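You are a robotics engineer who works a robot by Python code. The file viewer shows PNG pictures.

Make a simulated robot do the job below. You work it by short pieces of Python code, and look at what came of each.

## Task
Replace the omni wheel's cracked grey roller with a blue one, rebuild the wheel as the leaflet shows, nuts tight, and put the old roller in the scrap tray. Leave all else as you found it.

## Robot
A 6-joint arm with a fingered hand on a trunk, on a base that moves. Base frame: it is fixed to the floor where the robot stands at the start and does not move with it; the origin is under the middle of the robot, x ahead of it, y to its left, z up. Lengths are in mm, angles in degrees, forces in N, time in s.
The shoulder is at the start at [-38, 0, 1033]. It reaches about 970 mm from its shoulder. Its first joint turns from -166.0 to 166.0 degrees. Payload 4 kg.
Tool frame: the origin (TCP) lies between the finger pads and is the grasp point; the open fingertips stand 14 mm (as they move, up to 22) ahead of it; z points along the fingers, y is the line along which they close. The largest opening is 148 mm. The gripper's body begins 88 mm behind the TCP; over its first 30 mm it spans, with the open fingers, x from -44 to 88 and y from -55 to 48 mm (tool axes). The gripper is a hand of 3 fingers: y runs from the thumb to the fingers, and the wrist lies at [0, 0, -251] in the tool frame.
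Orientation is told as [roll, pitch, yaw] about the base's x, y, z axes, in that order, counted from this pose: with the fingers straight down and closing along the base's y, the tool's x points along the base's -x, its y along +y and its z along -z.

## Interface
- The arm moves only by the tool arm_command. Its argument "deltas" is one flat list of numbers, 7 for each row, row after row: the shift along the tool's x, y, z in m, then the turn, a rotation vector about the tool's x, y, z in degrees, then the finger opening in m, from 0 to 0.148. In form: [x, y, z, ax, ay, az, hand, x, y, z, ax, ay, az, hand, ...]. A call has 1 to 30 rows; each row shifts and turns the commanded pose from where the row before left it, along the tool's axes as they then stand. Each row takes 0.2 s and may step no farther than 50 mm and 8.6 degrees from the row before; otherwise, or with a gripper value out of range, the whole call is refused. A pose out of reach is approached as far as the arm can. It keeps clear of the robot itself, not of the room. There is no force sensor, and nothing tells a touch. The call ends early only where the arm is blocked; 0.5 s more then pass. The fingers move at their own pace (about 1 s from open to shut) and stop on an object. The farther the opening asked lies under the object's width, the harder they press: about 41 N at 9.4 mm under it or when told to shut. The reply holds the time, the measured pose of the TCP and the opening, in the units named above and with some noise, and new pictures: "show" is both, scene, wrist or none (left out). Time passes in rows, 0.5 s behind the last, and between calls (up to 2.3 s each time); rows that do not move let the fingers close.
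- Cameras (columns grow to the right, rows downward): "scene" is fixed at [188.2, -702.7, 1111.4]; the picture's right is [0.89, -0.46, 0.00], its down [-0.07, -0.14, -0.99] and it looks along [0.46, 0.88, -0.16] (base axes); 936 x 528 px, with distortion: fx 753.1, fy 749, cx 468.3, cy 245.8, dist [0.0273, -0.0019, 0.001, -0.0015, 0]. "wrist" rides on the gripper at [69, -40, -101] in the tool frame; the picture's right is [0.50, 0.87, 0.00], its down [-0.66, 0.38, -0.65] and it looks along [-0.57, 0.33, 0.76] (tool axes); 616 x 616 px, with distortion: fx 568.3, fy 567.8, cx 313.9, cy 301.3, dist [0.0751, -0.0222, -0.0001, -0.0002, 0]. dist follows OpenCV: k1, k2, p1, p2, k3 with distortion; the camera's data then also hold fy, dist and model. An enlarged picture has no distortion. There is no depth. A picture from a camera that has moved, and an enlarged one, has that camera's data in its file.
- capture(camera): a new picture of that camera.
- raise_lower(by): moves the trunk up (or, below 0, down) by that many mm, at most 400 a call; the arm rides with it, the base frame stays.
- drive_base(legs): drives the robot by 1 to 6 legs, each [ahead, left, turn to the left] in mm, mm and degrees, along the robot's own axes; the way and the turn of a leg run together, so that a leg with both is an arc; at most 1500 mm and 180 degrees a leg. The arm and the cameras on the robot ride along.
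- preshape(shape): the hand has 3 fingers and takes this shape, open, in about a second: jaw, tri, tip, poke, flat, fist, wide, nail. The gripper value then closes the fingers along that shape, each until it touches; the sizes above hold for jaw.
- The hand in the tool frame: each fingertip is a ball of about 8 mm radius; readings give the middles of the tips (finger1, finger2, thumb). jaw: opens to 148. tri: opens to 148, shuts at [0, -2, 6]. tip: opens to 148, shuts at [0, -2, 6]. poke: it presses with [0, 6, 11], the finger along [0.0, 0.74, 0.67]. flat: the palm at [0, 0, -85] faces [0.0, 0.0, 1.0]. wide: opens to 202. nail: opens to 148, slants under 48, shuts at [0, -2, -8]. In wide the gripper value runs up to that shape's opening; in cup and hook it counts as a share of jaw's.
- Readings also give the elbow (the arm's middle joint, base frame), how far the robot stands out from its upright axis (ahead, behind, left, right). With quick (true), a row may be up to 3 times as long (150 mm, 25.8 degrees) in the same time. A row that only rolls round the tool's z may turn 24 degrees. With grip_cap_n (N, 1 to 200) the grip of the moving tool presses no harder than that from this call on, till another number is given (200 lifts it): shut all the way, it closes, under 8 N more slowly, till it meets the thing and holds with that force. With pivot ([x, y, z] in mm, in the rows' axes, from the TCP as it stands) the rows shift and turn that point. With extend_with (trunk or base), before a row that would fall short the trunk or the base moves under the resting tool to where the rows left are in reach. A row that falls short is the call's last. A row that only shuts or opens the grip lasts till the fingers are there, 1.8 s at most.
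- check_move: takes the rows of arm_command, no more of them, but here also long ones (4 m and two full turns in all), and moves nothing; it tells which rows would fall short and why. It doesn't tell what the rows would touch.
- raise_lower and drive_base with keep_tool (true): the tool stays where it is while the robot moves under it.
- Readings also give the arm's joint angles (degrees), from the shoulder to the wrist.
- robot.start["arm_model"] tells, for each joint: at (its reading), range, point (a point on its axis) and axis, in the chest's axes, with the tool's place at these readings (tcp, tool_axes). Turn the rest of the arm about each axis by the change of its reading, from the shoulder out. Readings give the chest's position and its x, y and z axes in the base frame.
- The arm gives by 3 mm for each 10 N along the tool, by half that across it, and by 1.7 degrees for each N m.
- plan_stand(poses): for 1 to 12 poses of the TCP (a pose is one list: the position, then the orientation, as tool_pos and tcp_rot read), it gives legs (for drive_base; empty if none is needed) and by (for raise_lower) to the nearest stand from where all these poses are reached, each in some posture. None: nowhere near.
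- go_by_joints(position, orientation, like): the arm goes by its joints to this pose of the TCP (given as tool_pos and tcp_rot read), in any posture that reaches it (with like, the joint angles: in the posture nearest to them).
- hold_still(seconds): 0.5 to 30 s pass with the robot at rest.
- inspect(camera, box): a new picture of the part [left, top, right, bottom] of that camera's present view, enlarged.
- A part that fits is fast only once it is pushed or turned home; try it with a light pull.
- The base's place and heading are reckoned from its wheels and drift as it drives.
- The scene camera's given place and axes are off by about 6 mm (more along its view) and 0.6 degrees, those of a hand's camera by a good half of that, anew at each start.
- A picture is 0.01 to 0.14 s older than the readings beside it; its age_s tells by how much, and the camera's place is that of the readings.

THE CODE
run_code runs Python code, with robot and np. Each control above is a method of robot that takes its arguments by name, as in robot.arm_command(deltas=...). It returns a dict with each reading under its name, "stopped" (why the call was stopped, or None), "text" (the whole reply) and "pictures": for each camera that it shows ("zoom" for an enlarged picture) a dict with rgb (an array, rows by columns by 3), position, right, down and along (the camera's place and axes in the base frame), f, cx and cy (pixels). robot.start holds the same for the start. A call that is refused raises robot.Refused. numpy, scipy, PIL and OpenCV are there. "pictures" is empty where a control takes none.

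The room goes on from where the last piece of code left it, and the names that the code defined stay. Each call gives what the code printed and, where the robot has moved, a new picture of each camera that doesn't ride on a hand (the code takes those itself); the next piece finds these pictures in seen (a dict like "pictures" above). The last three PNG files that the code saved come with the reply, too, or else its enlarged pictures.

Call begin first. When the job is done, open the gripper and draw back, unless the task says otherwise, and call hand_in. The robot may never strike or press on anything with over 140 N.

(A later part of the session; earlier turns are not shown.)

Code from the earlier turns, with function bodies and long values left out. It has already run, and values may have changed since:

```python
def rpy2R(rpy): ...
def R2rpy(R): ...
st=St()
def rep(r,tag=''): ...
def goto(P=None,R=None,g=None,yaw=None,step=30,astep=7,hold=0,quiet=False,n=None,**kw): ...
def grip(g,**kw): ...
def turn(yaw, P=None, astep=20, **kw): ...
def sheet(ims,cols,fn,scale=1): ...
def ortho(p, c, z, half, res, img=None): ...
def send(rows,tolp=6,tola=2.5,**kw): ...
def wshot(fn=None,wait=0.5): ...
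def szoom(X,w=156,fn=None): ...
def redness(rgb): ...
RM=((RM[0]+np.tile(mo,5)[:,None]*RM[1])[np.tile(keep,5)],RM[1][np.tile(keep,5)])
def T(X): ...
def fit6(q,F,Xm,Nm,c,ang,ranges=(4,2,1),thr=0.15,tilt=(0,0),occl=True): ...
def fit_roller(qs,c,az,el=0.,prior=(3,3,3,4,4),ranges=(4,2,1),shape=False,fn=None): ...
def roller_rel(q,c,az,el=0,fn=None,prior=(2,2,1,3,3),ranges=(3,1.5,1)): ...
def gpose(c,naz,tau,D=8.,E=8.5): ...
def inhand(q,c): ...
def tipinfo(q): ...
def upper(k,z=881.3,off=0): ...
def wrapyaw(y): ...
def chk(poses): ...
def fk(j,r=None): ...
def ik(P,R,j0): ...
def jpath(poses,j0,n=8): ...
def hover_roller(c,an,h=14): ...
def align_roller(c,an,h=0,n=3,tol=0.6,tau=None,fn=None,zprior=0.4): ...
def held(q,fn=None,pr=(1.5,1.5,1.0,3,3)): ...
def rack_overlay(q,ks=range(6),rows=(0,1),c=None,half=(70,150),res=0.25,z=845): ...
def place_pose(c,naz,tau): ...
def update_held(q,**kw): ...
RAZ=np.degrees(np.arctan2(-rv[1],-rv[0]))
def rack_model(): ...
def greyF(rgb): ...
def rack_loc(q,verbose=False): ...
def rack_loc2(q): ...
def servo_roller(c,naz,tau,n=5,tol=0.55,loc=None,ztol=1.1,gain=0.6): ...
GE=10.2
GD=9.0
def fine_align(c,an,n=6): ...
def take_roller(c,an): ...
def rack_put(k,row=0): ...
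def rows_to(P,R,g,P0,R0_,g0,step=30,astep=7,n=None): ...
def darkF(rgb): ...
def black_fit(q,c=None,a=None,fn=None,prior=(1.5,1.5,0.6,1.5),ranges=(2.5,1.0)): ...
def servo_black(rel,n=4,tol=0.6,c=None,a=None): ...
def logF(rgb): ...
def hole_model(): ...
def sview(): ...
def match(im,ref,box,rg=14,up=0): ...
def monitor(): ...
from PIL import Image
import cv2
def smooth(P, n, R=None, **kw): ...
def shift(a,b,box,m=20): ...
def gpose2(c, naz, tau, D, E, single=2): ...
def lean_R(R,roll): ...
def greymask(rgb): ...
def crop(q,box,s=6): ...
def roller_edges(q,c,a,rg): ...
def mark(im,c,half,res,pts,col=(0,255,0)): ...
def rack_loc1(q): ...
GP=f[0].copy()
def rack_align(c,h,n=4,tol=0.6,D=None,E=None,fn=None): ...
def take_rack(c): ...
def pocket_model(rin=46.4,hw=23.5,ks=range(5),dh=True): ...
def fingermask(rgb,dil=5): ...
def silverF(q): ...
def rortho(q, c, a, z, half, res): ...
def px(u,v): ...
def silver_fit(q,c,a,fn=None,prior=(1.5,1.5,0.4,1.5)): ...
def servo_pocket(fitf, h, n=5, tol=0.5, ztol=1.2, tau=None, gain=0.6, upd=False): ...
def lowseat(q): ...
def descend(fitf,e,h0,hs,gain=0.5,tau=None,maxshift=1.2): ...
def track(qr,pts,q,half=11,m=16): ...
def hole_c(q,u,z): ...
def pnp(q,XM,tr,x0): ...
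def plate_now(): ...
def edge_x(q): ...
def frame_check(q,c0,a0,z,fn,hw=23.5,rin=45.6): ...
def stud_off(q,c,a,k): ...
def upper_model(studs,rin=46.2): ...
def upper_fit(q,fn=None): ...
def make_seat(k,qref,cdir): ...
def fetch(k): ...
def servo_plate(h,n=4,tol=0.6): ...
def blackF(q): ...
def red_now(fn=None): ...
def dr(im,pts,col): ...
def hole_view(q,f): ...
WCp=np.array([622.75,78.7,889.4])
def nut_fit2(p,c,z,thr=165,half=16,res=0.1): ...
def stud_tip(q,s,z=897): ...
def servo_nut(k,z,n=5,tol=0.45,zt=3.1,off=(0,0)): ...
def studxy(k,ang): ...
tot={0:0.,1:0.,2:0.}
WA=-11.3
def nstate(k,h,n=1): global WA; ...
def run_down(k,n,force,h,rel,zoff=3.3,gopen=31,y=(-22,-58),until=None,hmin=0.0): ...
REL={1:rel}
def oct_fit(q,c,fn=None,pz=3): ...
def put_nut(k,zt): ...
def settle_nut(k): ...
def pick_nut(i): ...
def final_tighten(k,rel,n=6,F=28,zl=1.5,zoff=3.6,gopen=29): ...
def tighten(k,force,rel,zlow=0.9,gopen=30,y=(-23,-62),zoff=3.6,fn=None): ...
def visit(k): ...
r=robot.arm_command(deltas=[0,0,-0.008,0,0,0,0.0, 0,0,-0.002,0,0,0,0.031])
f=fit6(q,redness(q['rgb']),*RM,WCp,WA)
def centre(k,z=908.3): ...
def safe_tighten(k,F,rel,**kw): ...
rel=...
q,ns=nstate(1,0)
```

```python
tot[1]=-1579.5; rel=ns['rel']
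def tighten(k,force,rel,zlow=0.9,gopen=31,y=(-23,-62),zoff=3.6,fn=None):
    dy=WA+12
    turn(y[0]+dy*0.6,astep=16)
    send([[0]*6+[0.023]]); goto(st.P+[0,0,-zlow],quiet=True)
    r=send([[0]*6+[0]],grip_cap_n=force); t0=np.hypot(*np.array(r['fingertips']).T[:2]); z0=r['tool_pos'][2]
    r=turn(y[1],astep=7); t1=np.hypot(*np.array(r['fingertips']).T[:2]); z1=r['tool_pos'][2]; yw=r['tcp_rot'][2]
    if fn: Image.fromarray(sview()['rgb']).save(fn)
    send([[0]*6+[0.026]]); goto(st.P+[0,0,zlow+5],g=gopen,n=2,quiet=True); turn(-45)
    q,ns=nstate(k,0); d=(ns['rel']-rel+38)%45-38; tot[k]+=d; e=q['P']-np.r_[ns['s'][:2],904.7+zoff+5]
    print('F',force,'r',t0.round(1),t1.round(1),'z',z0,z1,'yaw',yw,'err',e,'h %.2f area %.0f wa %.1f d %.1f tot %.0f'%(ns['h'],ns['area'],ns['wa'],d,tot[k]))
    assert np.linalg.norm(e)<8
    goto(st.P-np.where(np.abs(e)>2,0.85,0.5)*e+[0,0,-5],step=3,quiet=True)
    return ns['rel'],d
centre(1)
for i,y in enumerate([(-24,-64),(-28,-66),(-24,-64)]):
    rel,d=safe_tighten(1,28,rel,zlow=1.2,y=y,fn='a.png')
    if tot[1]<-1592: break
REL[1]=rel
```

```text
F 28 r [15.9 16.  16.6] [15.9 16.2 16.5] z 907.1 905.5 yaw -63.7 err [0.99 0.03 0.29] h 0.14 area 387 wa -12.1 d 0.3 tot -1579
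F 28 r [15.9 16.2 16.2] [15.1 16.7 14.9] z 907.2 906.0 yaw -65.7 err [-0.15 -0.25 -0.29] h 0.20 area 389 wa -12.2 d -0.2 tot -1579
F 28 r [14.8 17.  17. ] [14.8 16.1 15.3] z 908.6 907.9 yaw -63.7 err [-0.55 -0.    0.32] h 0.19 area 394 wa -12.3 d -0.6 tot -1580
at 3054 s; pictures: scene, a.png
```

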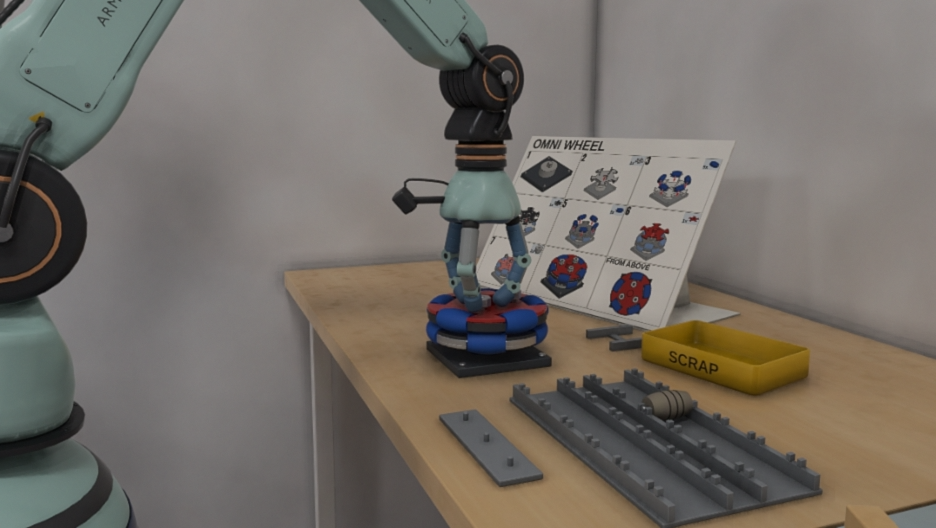

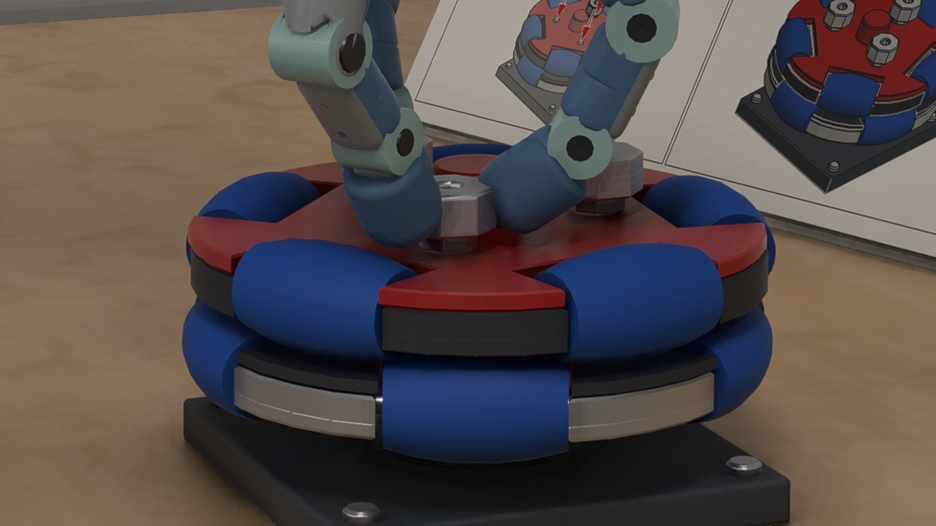

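```python
rel=visit(2); small=0
for F,y in [(15,(-24,-62)),(15,(-24,-62)),(18,(-24,-63)),(22,(-24,-64)),(26,(-24,-64)),(28,(-24,-64)),(28,(-27,-66)),(28,(-24,-64)),(28,(-26,-65))]:
    rel,d=safe_tighten(2,F,rel,zlow=1.3,y=y,fn='a.png')
    small=small+1 if (d>-2 and F>=26) else 0
    if tot[2]<-1590 or small>=3: break
REL[2]=rel
```

```text
grip 30.6 tips [[19.4, 11.4, 4.3], [-20.0, 12.4, 6.1], [0.2, -22.7, 5.8]] pos [600.1, 55.0, 941.5] [0.0, -0.1, -42.2]
{'h': np.float64(-0.3722944911233981), 'side': np.float64(0.00445969988270103), 'ang': np.float64(15.213013271809018), 'area': np.float64(399.39000000000004), 'wa': np.float64(-11.940216456058405), 's': array([613.08, 109.32, 889.4 ]), 'rel': np.float64(27.151497846823812)} [613.2  109.44 908.  ] moved since snug -0.8444599145078548
F 15 r [15.9 16.  18.3] [16.3 16.5 17. ] z 908.2 908.3 yaw -61.9 err [0.9  0.45 0.45] h -0.23 area 390 wa -12.1 d -17.3 tot -1537
F 15 r [15.6 16.1 17.1] [16.6 15.3 16.4] z 909.2 907.6 yaw -62.0 err [-0.72 -0.64  0.76] h -0.06 area 387 wa -11.9 d -24.6 tot -1561
F 18 r [16.5 15.6 16.8] [15.8 16.8 16.4] z 907.8 907.9 yaw -62.7 err [-0.45 -0.38  0.2 ] h -0.11 area 389 wa -11.9 d -11.0 tot -1572
F 22 r [16.6 17.8 17.2] [14.3 17.  15.9] z 907.0 904.8 yaw -63.6 err [-1.25  0.23 -0.23] h -0.49 area 395 wa -12.1 d 0.0 tot -1572
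F 26 r [15.8 15.7 16.3] [14.8 15.8 16.3] z 905.6 907.3 yaw -63.8 err [ 0.26  0.43 -0.13] h -0.37 area 392 wa -11.9 d -0.3 tot -1573
F 28 r [17.  16.5 16.6] [14.7 17.1 16.3] z 906.4 906.3 yaw -63.9 err [-1.28  0.12  0.38] h -0.59 area 393 wa -11.9 d -0.2 tot -1573
F 28 r [15.9 14.4 16.9] [15.8 15.9 16.3] z 906.3 906.1 yaw -65.8 err [ 0.23  0.44 -0.7 ] h -0.28 area 393 wa -12.1 d 0.2 tot -1573
at 3122 s; pictures: scene, a.png
```

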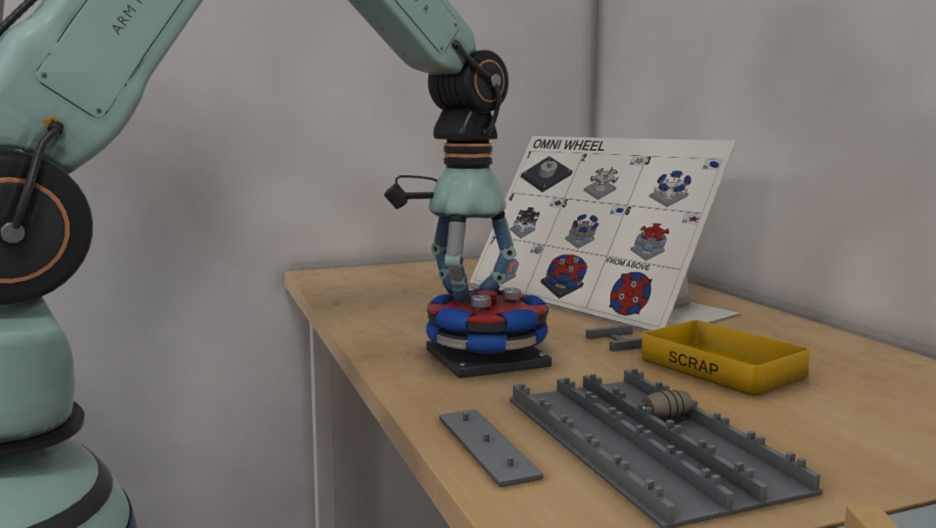

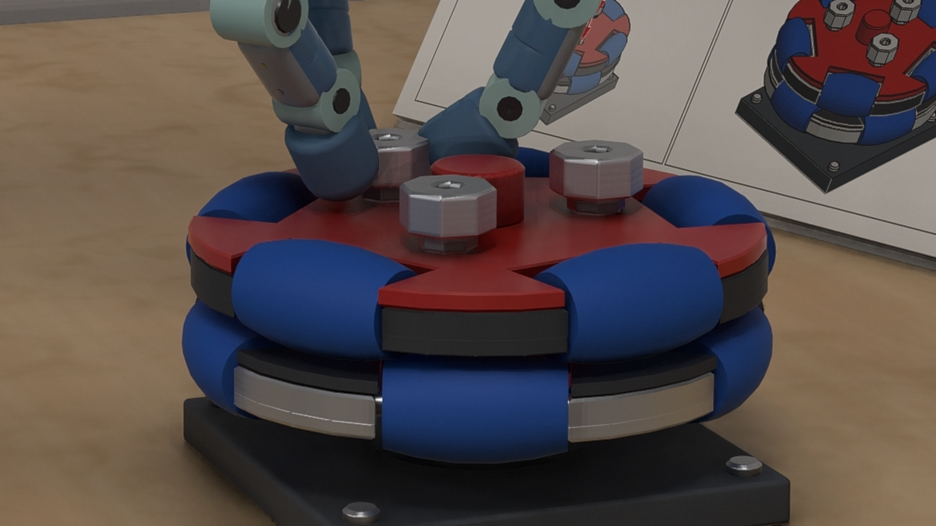

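```python
for F,y in [(24,(-24,-73)),(24,(-24,-73)),(24,(-26,-76))]:
    rel,d=safe_tighten(2,F,rel,zlow=1.2,y=y,fn='a.png')
    if tot[2]<-1588: break
REL[2]=rel
```

```text
F 24 r [16.2 15.9 16.9] [15.1 16.8 16.5] z 907.3 907.1 yaw -72.8 err [ 0.57 -0.28 -0.11] h 0.08 area 391 wa -12.0 d -8.7 tot -1581
F 24 r [14.5 15.1 16.1] [12.7 16.9 16.1] z 906.4 906.4 yaw -72.8 err [0.27 1.62 0.15] h -0.37 area 388 wa -11.7 d -12.2 tot -1593
at 3140 s; pictures: scene, a.png
```

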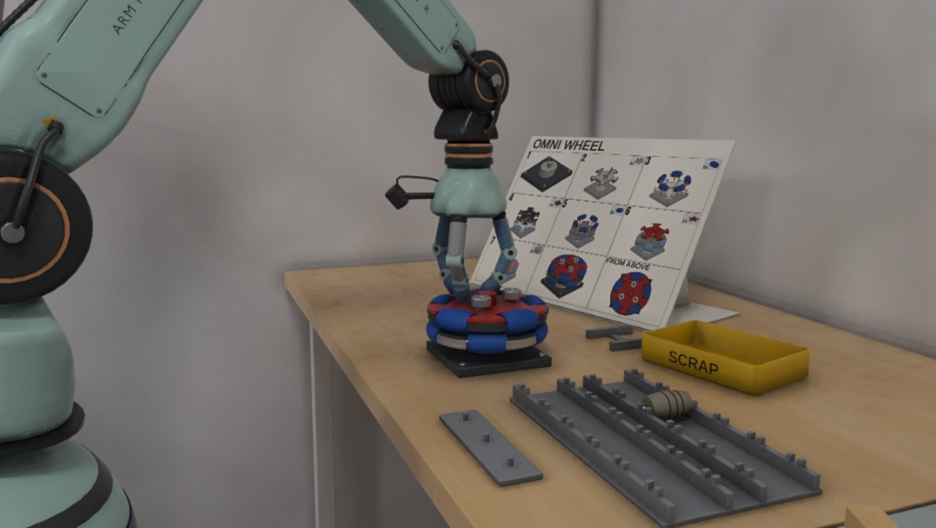

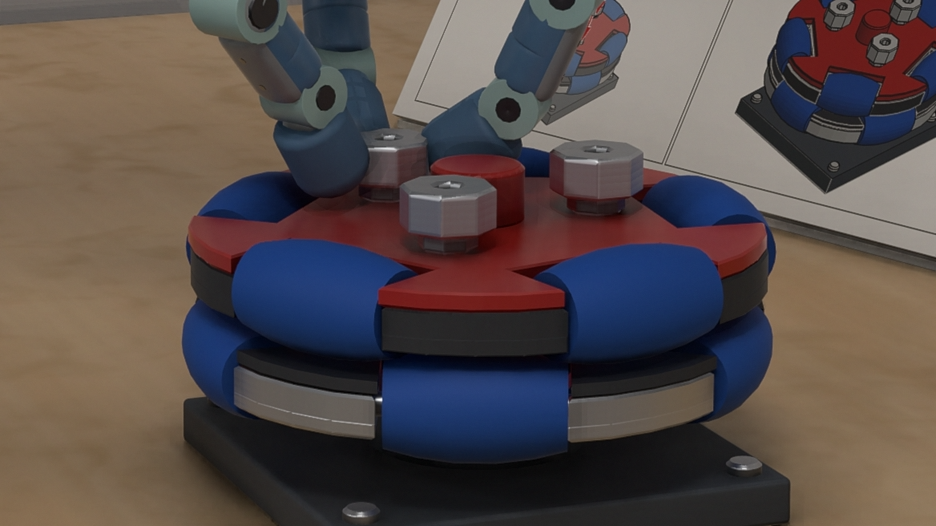

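```python
def try_back(k,rel,F=9):
    dy=WA+12
    turn(-58+dy); send([[0]*6+[0.023]]); goto(st.P+[0,0,-0.8],quiet=True)
    send([[0]*6+[0]],grip_cap_n=F); r=turn(-28+dy,astep=7); t1=np.hypot(*np.array(r['fingertips']).T[:2])
    send([[0]*6+[0.026]]); goto(st.P+[0,0,5.8],g=31,n=2,quiet=True); turn(-42+dy)
    q,ns=nstate(k,0); d=(ns['rel']-rel+10)%45-10
    print('nut',k,'tips',t1.round(1),'turned back by %.1f'%d,'h %.2f wa %.1f'%(ns['h'],ns['wa'])); return ns['rel'],d
REL[2],d=try_back(2,REL[2])
rel=visit(0); REL[0],d=try_back(0,rel)
rel=visit(1); REL[1],d=try_back(1,rel)
```

```text
nut 2 tips [15.  15.7 18. ] turned back by 0.3 h -0.35 wa -9.3
grip 30.7 tips [[19.2, 12.7, 6.7], [-19.1, 11.6, 6.0], [0.2, -22.8, 5.6]] pos [613.3, 110.2, 945.7] [-0.1, -0.2, -39.6]
{'h': np.float64(-0.06600154015075077), 'side': np.float64(0.3676328115543954), 'ang': np.float64(18.428078267952536), 'area': np.float64(395.74), 'wa': np.float64(-9.461850690074728), 's': array([654.56,  73.64, 889.4 ]), 'rel': np.float64(27.887410788937707)} [654.74  73.01 908.71] moved since snug -1.0500052305024568
nut 0 tips [17.  16.3 18.4] turned back by 1.1 h -0.03 wa -8.3
grip 31.1 tips [[19.5, 11.0, 5.8], [-20.0, 11.7, 5.9], [0.0, -24.1, 6.1]] pos [654.5, 72.8, 946.1] [-0.1, -0.1, -38.3]
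{'h': np.float64(0.14384784538412987), 'side': np.float64(0.0876440939340476), 'ang': np.float64(12.685307821480524), 'area': np.float64(394.64000000000004), 'wa': np.float64(-8.35727204538594), 's': array([603.14,  53.81, 889.4 ]), 'rel': np.float64(21.041377627477765)} [603.47  53.08 908.39] moved since snug 0.28462666908963286
nut 1 tips [15.4 17.7 16.8] turned back by 0.4 h -0.06 wa -3.1
at 3182 s; pictures: scene
```

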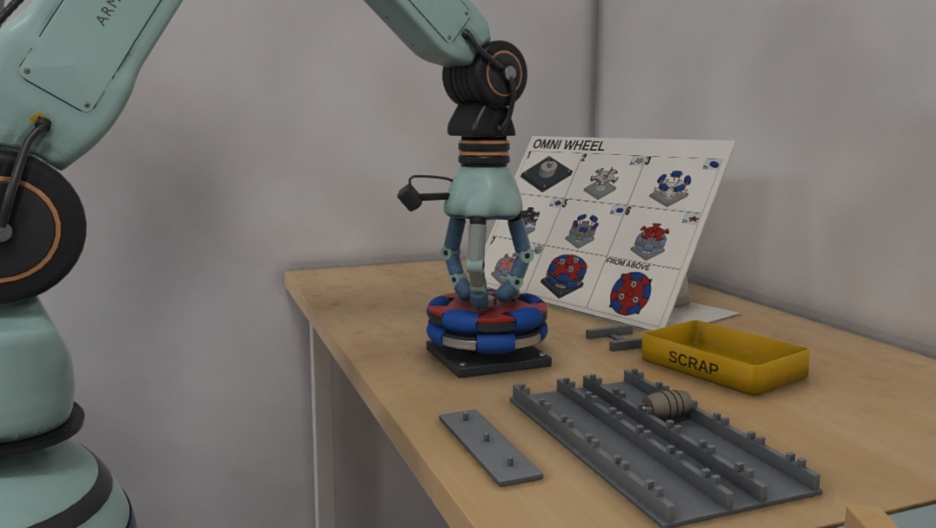

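```python
smooth(st.P+[0,0,50],8); grip(120); turn(-126.5); smooth([622,110,985],8)
q=wshot('w.png'); f=fit6(q,redness(q['rgb']),*RM,WCp,WA); print(f)
Image.fromarray(sview()['rgb']).save('a.png')
smooth([740,-20,960],14); turn(-60)
q=wshot(); QT=q
ims=[]
for z in (823,851):
    im=ortho(q,(860,-75),z,110,0.35); mark(im,(860,-75),110,0.35,[(x,y) for x in range(780,961,20) for y in range(-160,21,20)],(255,0,0)); ims.append(im)
sheet(ims+[cv2.resize(q['rgb'],ims[0].shape[1::-1])],3,'b.png')
```

```text
grip 117.9 tips [[57.8, 33.4, 6.0], [-59.3, 34.5, 5.9], [-0.1, -67.7, 6.2]] pos [601.4, 52.7, 962.1] [0.0, 0.1, -38.4]
(array([622.32,  79.15, 889.45]), np.float64(-2.9679269240816897), array([0.56, 0.41]), 76, 0.13)
at 3194 s; pictures: scene, w.png, a.png, b.png
```

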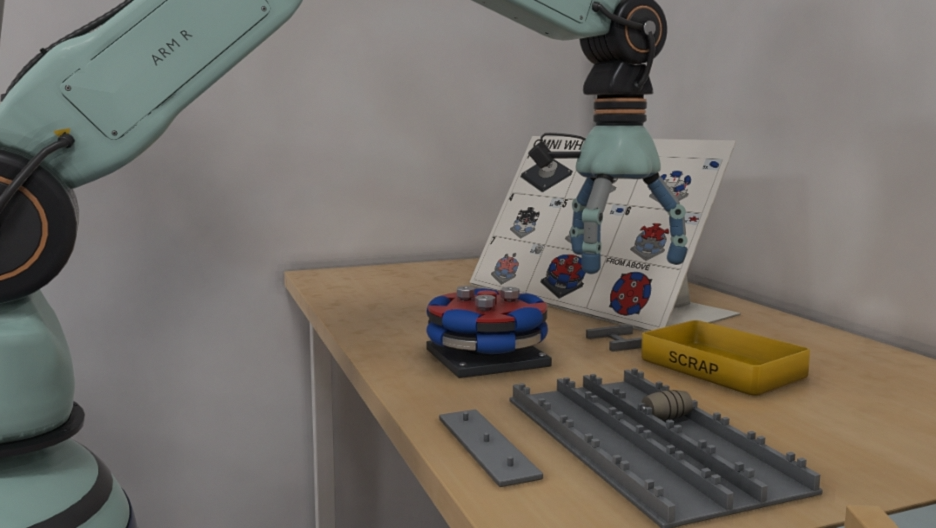

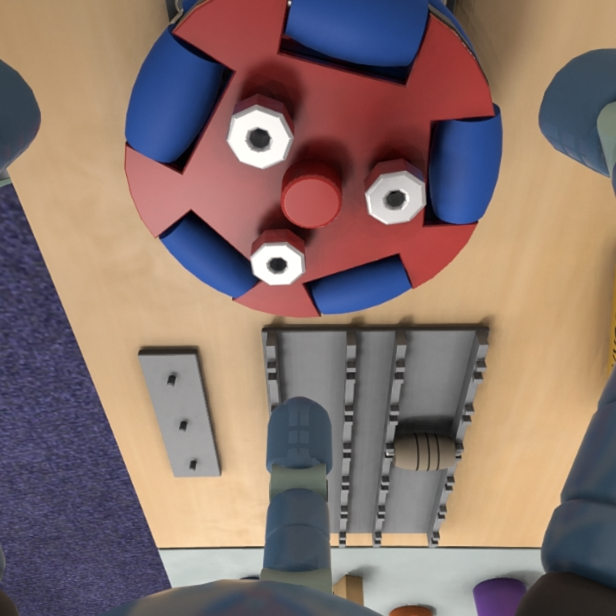

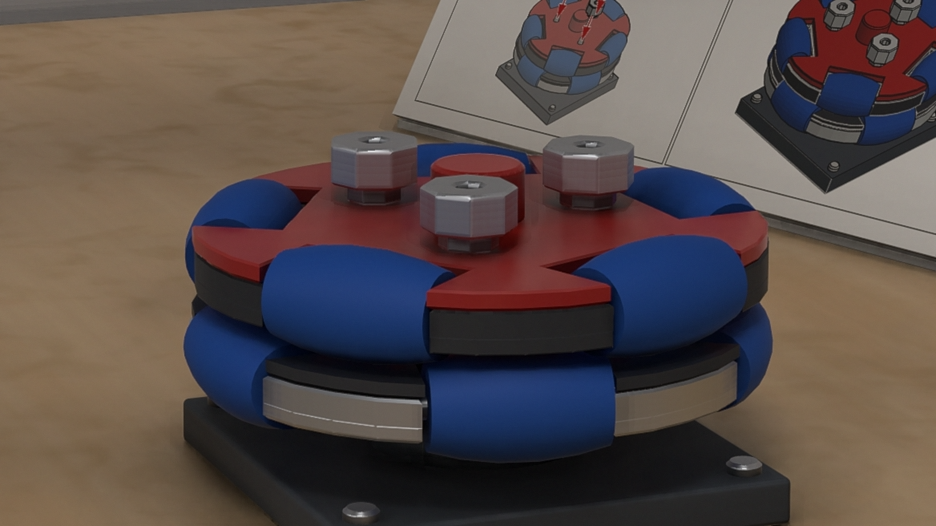

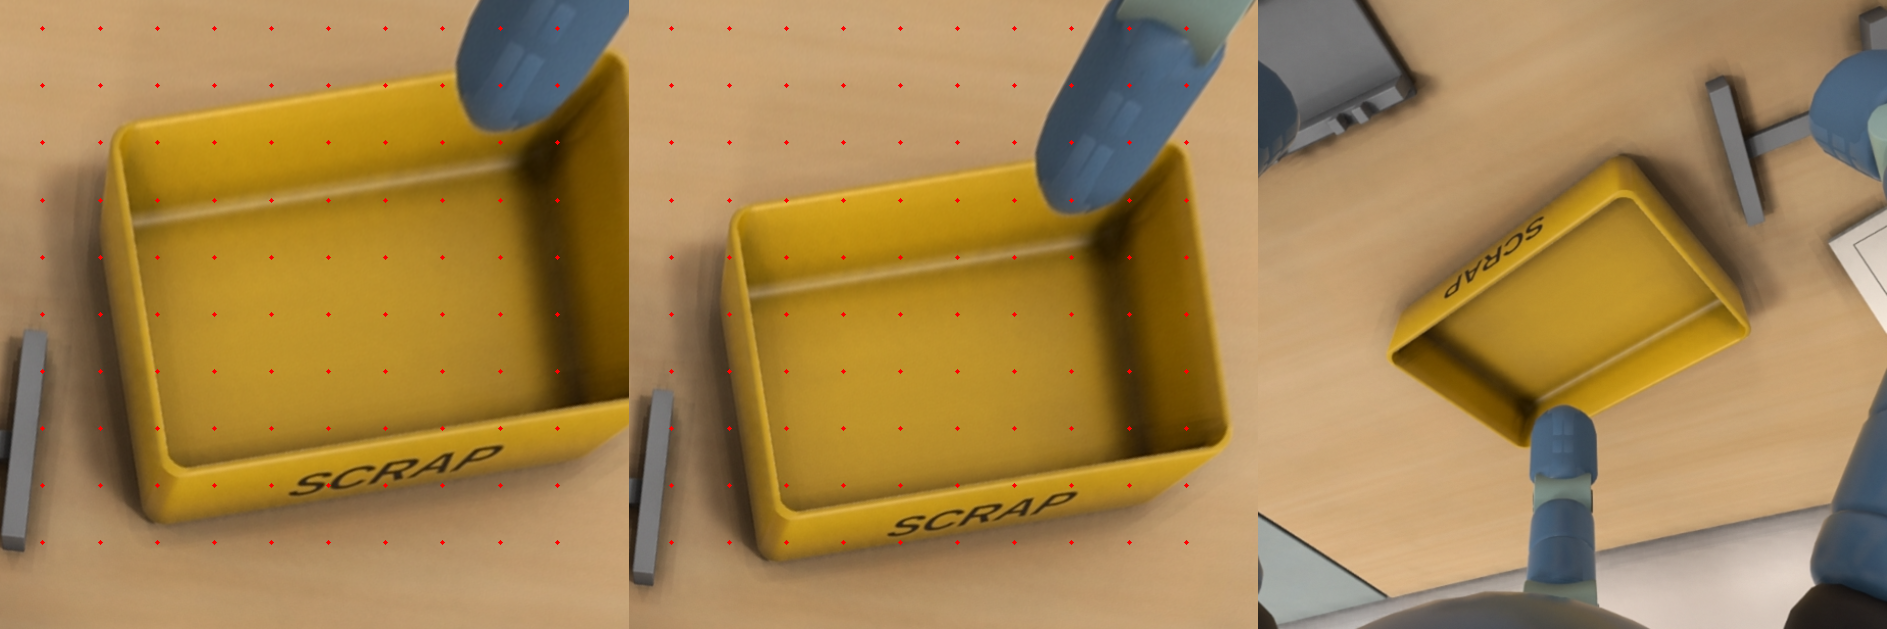

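```python
GREY=1
grip(52,grip_cap_n=6); turn(-126.5)
P,R=gpose(GP,RAZ,-14,GD,GE); smooth(P+[0,0,90],16,R=R); smooth(P+[0,0,20],10)
q,f=rack_align(GP,18,n=3,E=10.0)
goto(st.P+[0,0,-17.5],step=3.5,quiet=True)
q,f=rack_align(f[0],0,n=5,tol=0.75,E=10.0)
q,f=take_rack(f[0])
smooth(st.P+[0,0,30],8); q=wshot('w.png'); print(update_held(q),inhand(q,q['P']+q['R']@st.hv),tipinfo(q))
TC=np.array([858,-88,837.5])
Pt,Rt=place_pose(TC,8.5,14); print(Pt,R2rpy(Rt),chk([(np.array([700,-150,950.]),rpy2R([0,0,-126.5])),(None,-75),(Pt+[0,0,90],Rt),(Pt,Rt)]))
```

```text
grip 51.4 tips [[28.2, 14.9, 5.8], [-27.6, 16.6, 5.2], [0.4, -34.3, 5.7]] pos [739.9, -18.7, 961.9] [0.0, -0.2, -60.2]
  align [ 674.26 -185.1   841.08] az -6.2 (136, 0.05) inhand [15.87 -0.07 28.73] e [-0.48 -2.22 -1.8 ] ea [ 0.21 -0.22  0.42]
  align [ 674.69 -186.13  841.16] az -6.2 (137, 0.06) inhand [14.08 -0.45 29.25] e [-0.47 -0.1  -1.93] ea [-0.24  0.01 -0.05]
  align [ 674.56 -185.07  840.97] az -6.2 (137, 0.05) inhand [13.84 -0.44 28.21] e [-0.48 -0.11 -0.87] ea [-0.25 -0.04 -0.1 ]
  align [ 674.67 -184.44  840.94] az -6.2 (127, 0.05) inhand [ 9.62  0.08 10.43] e [ 0.03 -0.44 -0.61] ea [-0.3  -0.06 -0.1 ]
[675.1, -178.3, 853.6] 23.6 [[12.4, 6.1, 5.0], [-25.1, 14.2, 5.2], [0.4, -15.8, 4.7]]
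up (array([ 673.82, -186.24,  845.57]), np.float64(-7.022797916218536), np.float64(0.28103065933185084)) [10.45 -0.55 10.89] [ 675.18 -178.88  858.69] [ 675.17 -180.93  859.41] w 22.1 r [13.1 29.8 14.7] z [5.9 6.6 4.4]
(array([ 673.53, -185.73,  876.9 ]), np.float64(-7.495630232530431), np.float64(1.3305687125850922), array([13.9 , 10.5 , 22.05]), 62, 0.04) [10.66 -0.45 10.85] w 23.0 r [13.1 29.8 14.7] z [4.8 6.6 4.4]
[865.73 -87.45 850.6 ] [ -8.36  11.38 158.83] every row is in reach
fingertips at the last pose, as now bent (base frame): [[875.0, -96.0, 847.0], [838.0, -89.0, 838.0], [872.0, -71.0, 848.0]]
at 3212 s; pictures: scene, w.png
```

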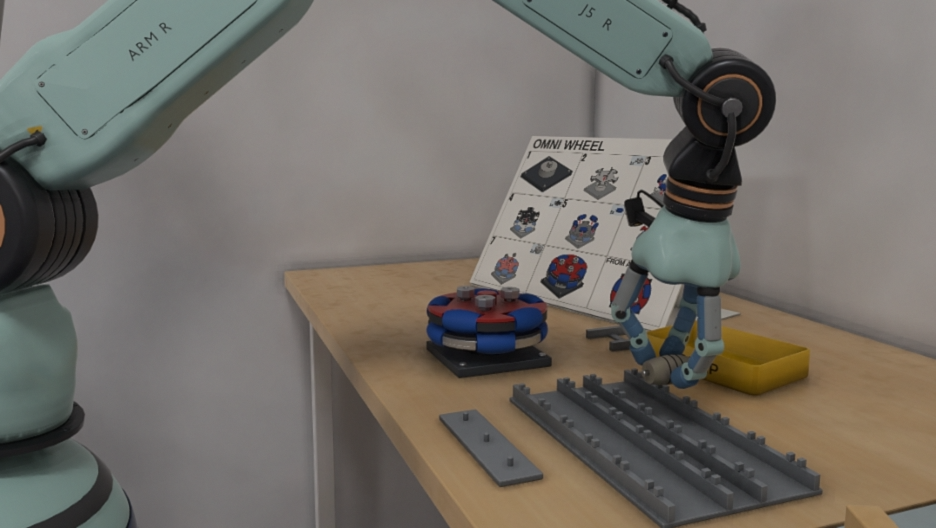

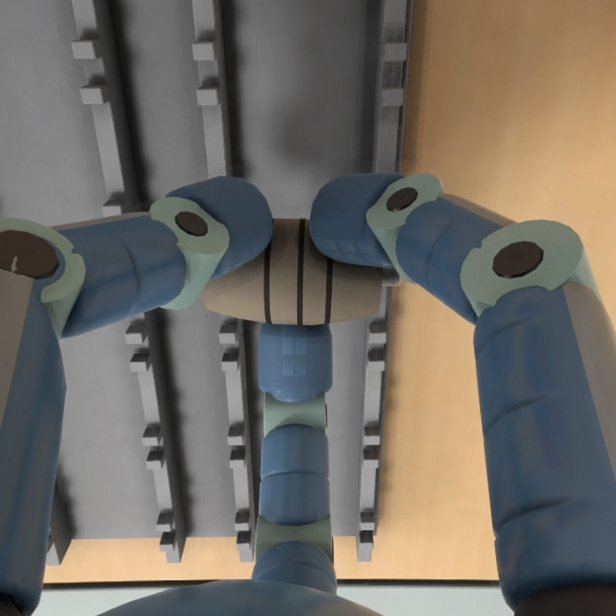

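```python
smooth([st.P[0],st.P[1],925],8); smooth([700,-150,925],8,R=rpy2R([0,0,-126.5])); st.yaw=-126.5
turn(-201.5,astep=10)
smooth(Pt+[0,0,65],20,R=Rt); rep(smooth(Pt+[0,0,25],8))
q=wshot('w.png'); print(held(q),q['P']+q['R']@st.hv)
pa=szoom(TC+[0,0,25],w=220,fn='a.png')
```

```text
t=3224.6 pos [865.7, -85.6, 877.3] rot [-8.5, 11.5, 158.8] g 21.5 err [-0.03  1.85  1.7 ] j [8.8, 50.1, 0.0, 46.3, 8.6, 60.3, 98.3] 
(array([858.58, -85.75, 863.65]), np.float64(-81.08718266504592), np.float64(-0.12519425659329098), array([13.9 , 10.5 , 22.05]), 58, 0.05) [858.33 -85.65 864.47]
at 3225 s; pictures: scene, w.png, a.png
```

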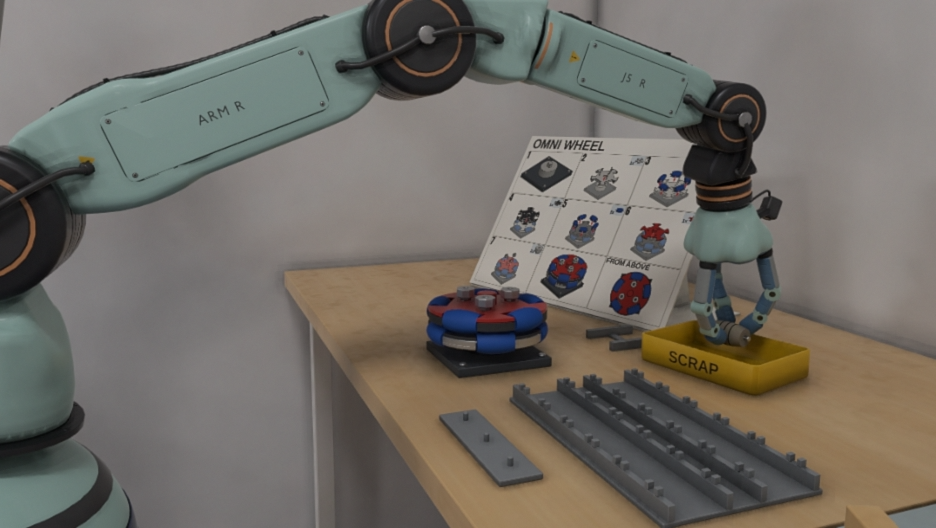

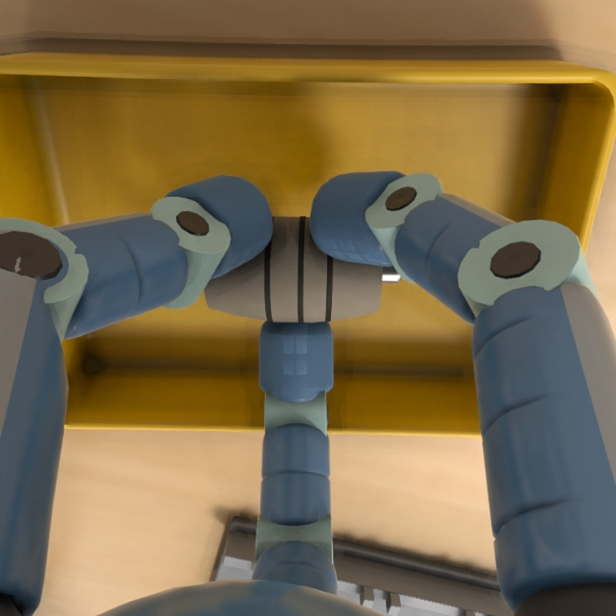

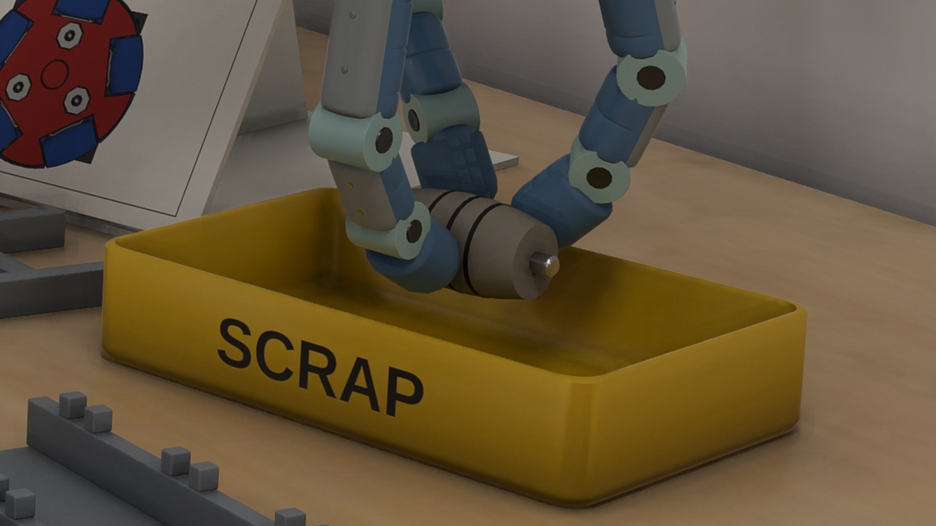

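```python
update_held(q); goto(st.P+[3,0,-18],step=3,quiet=True)
for i in range(8):
    q=wshot(); f=held(q); sh=q['R'].T@(f[0]-q['P'])-st.hv; print(f[0],'shift',sh,'z',q['P'][2],st.P[2],R2rpy(q['R']))
    if sh[2]<-0.5 or f[0][2]<838.2: break
    goto(st.P+[0,0,-min(2.0,f[0][2]-837.6)],quiet=True)
Image.fromarray(q['rgb']).save('w.png'); pa=szoom(TC+[0,0,25],w=220,fn='a.png')
```

```text
[861.26 -84.48 844.18] shift [ 0.11 -0.1  -0.14] z 857.9606449012729 857.5975490144425 [ -8.54  11.51 158.84]
[861.88 -85.43 842.73] shift [ 0.07 -0.07 -0.1 ] z 856.5595422466347 855.5975490144425 [ -8.52  11.52 158.84]
[860.73 -84.36 840.27] shift [ 0.11 -0.1  -0.14] z 854.0488184364797 853.5975490144425 [ -8.55  11.51 158.74]
[863.15 -84.89 837.92] shift [ 0.16 -0.11 -0.18] z 851.6409627411613 851.5975490144425 [ -8.53  11.54 158.79]
at 3230 s; pictures: scene, w.png, a.png
```

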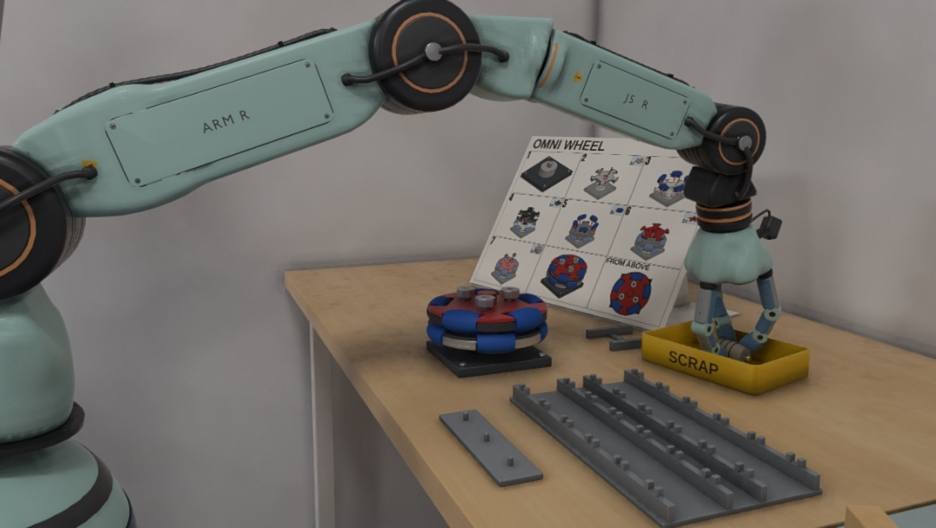

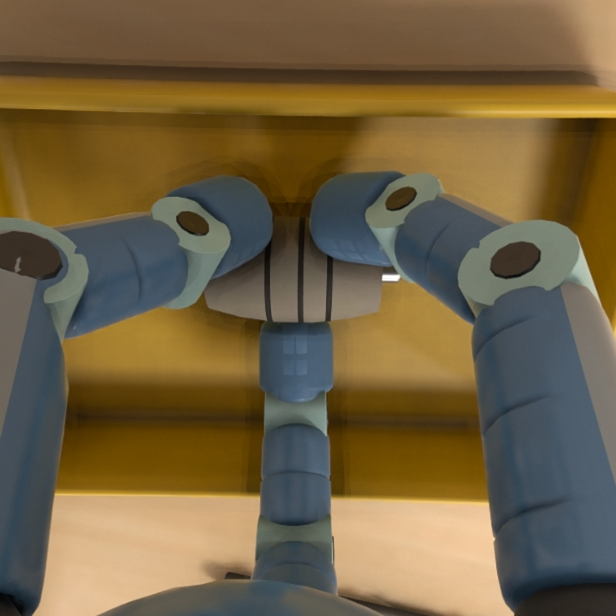

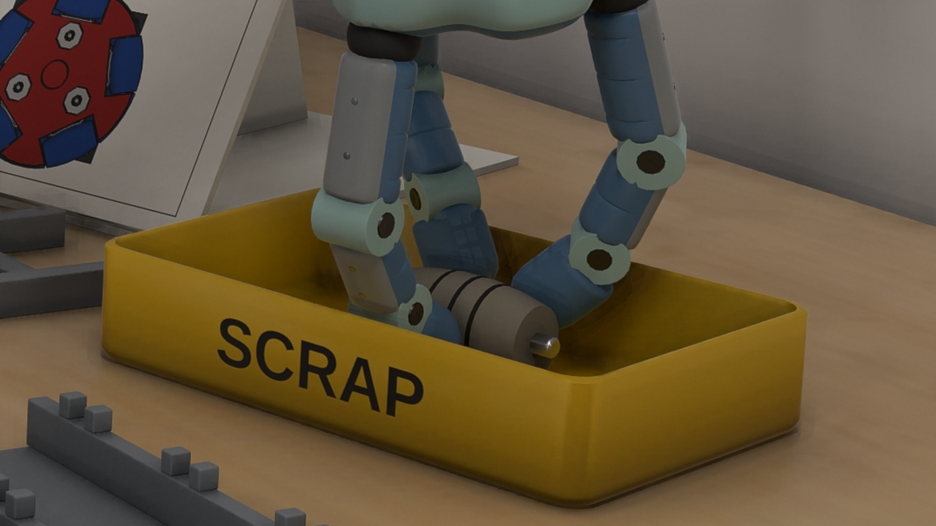

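```python
goto(st.P+[0,0,-1.0],quiet=True); q=wshot(); f=held(q); print(f[0],q['R'].T@(f[0]-q['P'])-st.hv,q['P'][2],st.P[2])
goto(g=46,n=6,quiet=True); robot.hold_still(seconds=1.5)
q=wshot('w0.png')
smooth(st.P+[0,0,80],12); grip(100); robot.hold_still(seconds=2)
q=wshot('w.png'); pa=szoom(TC+[0,0,25],w=220,fn='a.png')
```

```text
[861.27 -86.   837.7 ] [ 0.07 -0.08 -0.08] 851.5563519293249 850.5975490144425
grip 99.3 tips [[50.2, 28.8, 5.9], [-49.7, 29.9, 5.8], [0.0, -57.9, 6.3]] pos [867.5, -84.3, 932.3] [-8.5, 11.5, 158.8]
at 3241 s; pictures: scene, w0.png, w.png, a.png
```

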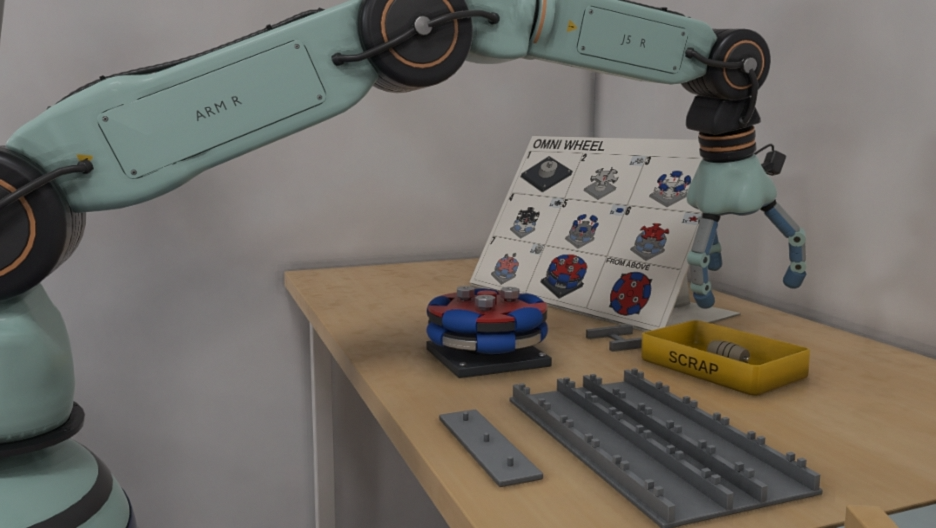

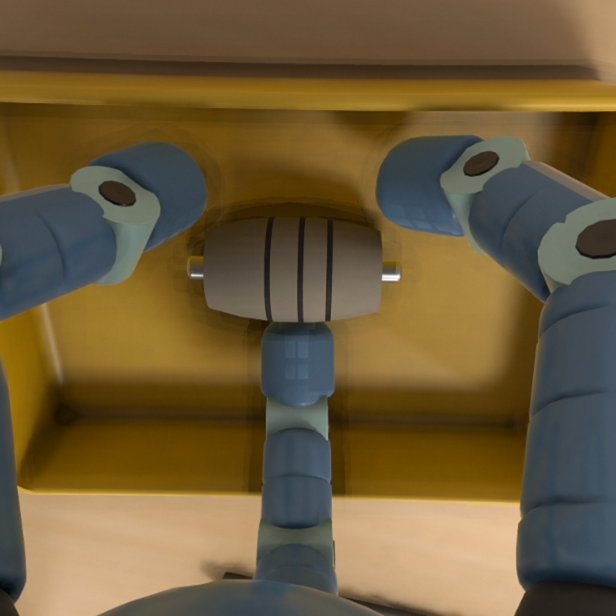

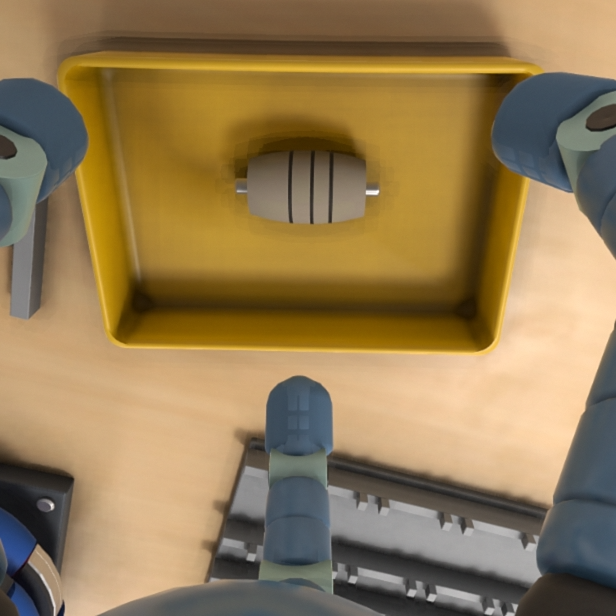

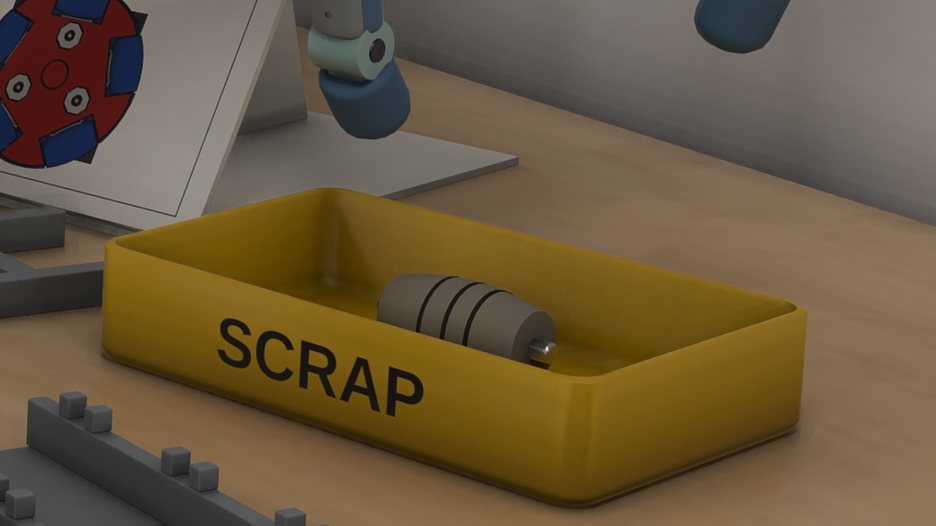

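```python
smooth([760,-40,990],12,R=rpy2R([0,0,-201.5])); st.yaw=-201.5; grip(140)
smooth([690,70,985],8); qa_=wshot()
smooth([600,60,1000],8); turn(-40); smooth([560,95,975],8); qb_=wshot()
sheet([qa_['rgb'],qb_['rgb']],2,'w.png')
smooth([500,40,1060],12); turn(-70); robot.hold_still(seconds=2)
z=szoom([622,78,872],w=170,fn='a.png')
now=robot.capture(camera='scene')['pictures']['scene']['rgb']
sheet([robot.start['pictures']['scene']['rgb'],now],1,'b.png'); print(st.last['tool_pos'],st.last['grip_width'])
```

```text
grip 140.3 tips [[66.8, 38.5, 5.5], [-67.2, 39.1, 5.9], [-0.2, -78.0, 6.0]] pos [759.5, -37.8, 991.7] [-0.2, 0.2, 158.2]
[500.8, 43.0, 1060.4] 140.2
at 3260 s; pictures: scene, w.png, a.png, b.png
```

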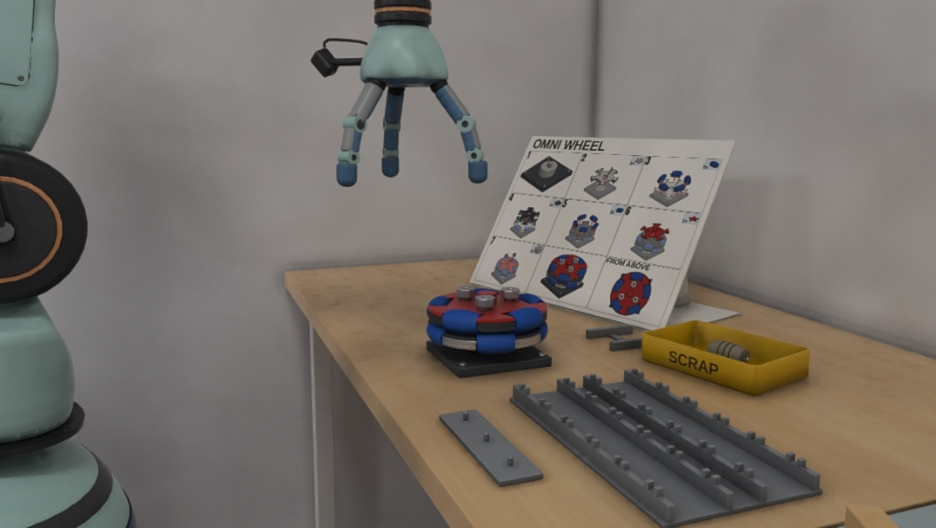

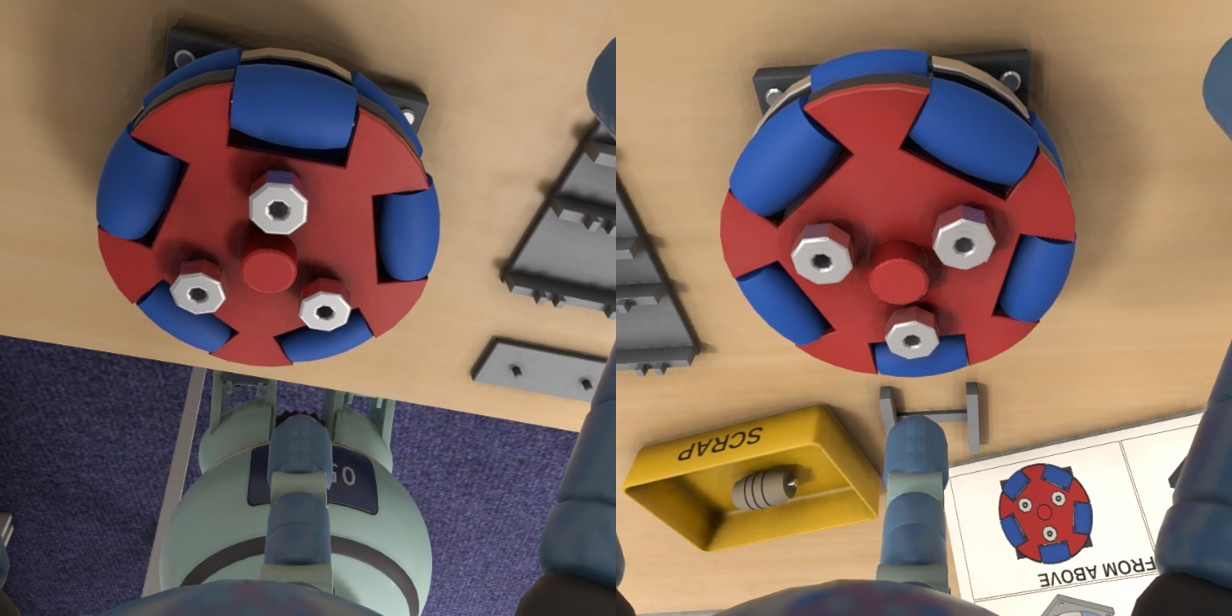

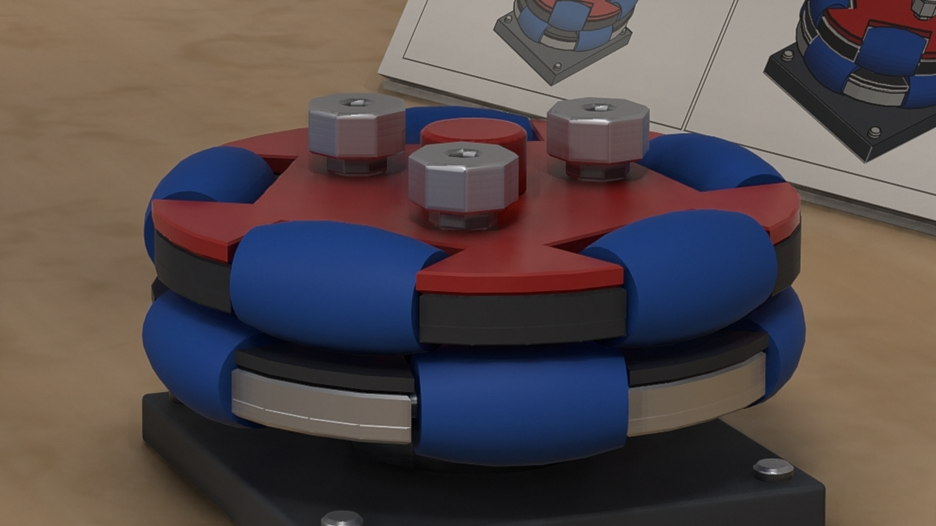

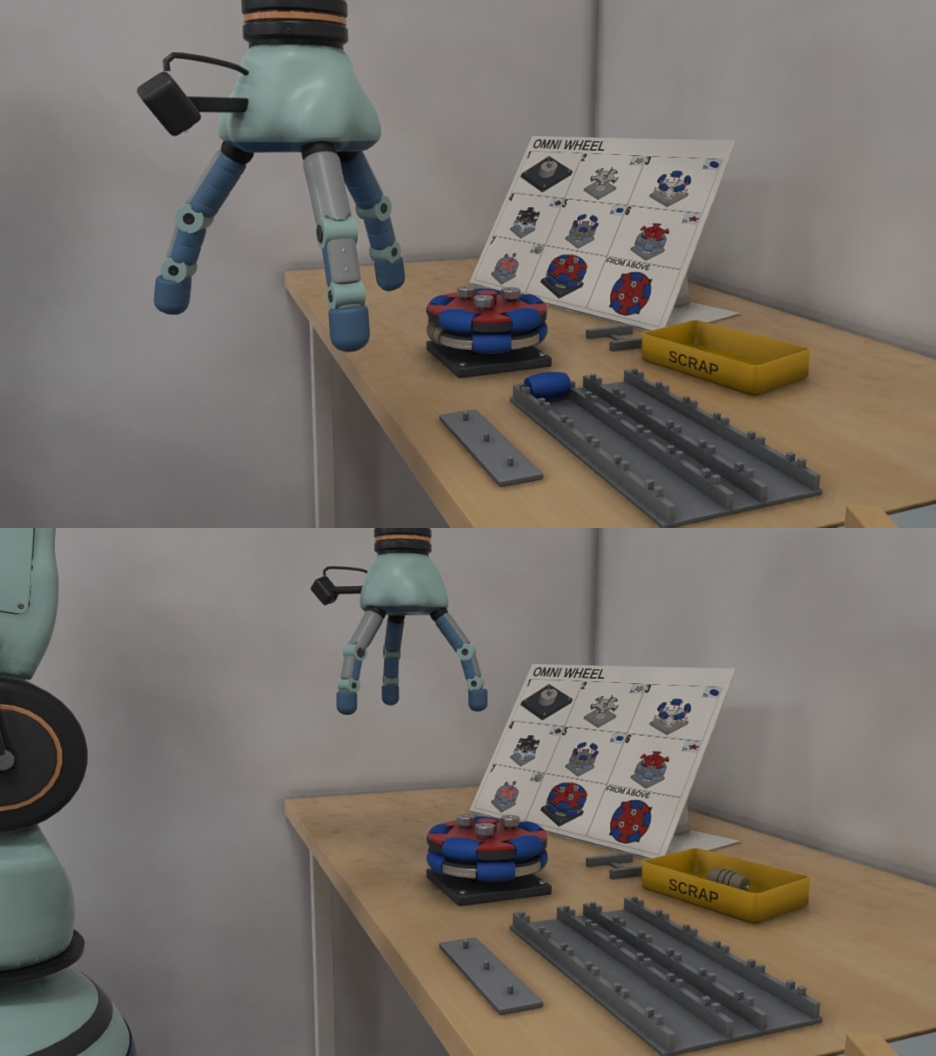

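Request:
hand_in()

```text
Handed in.
```

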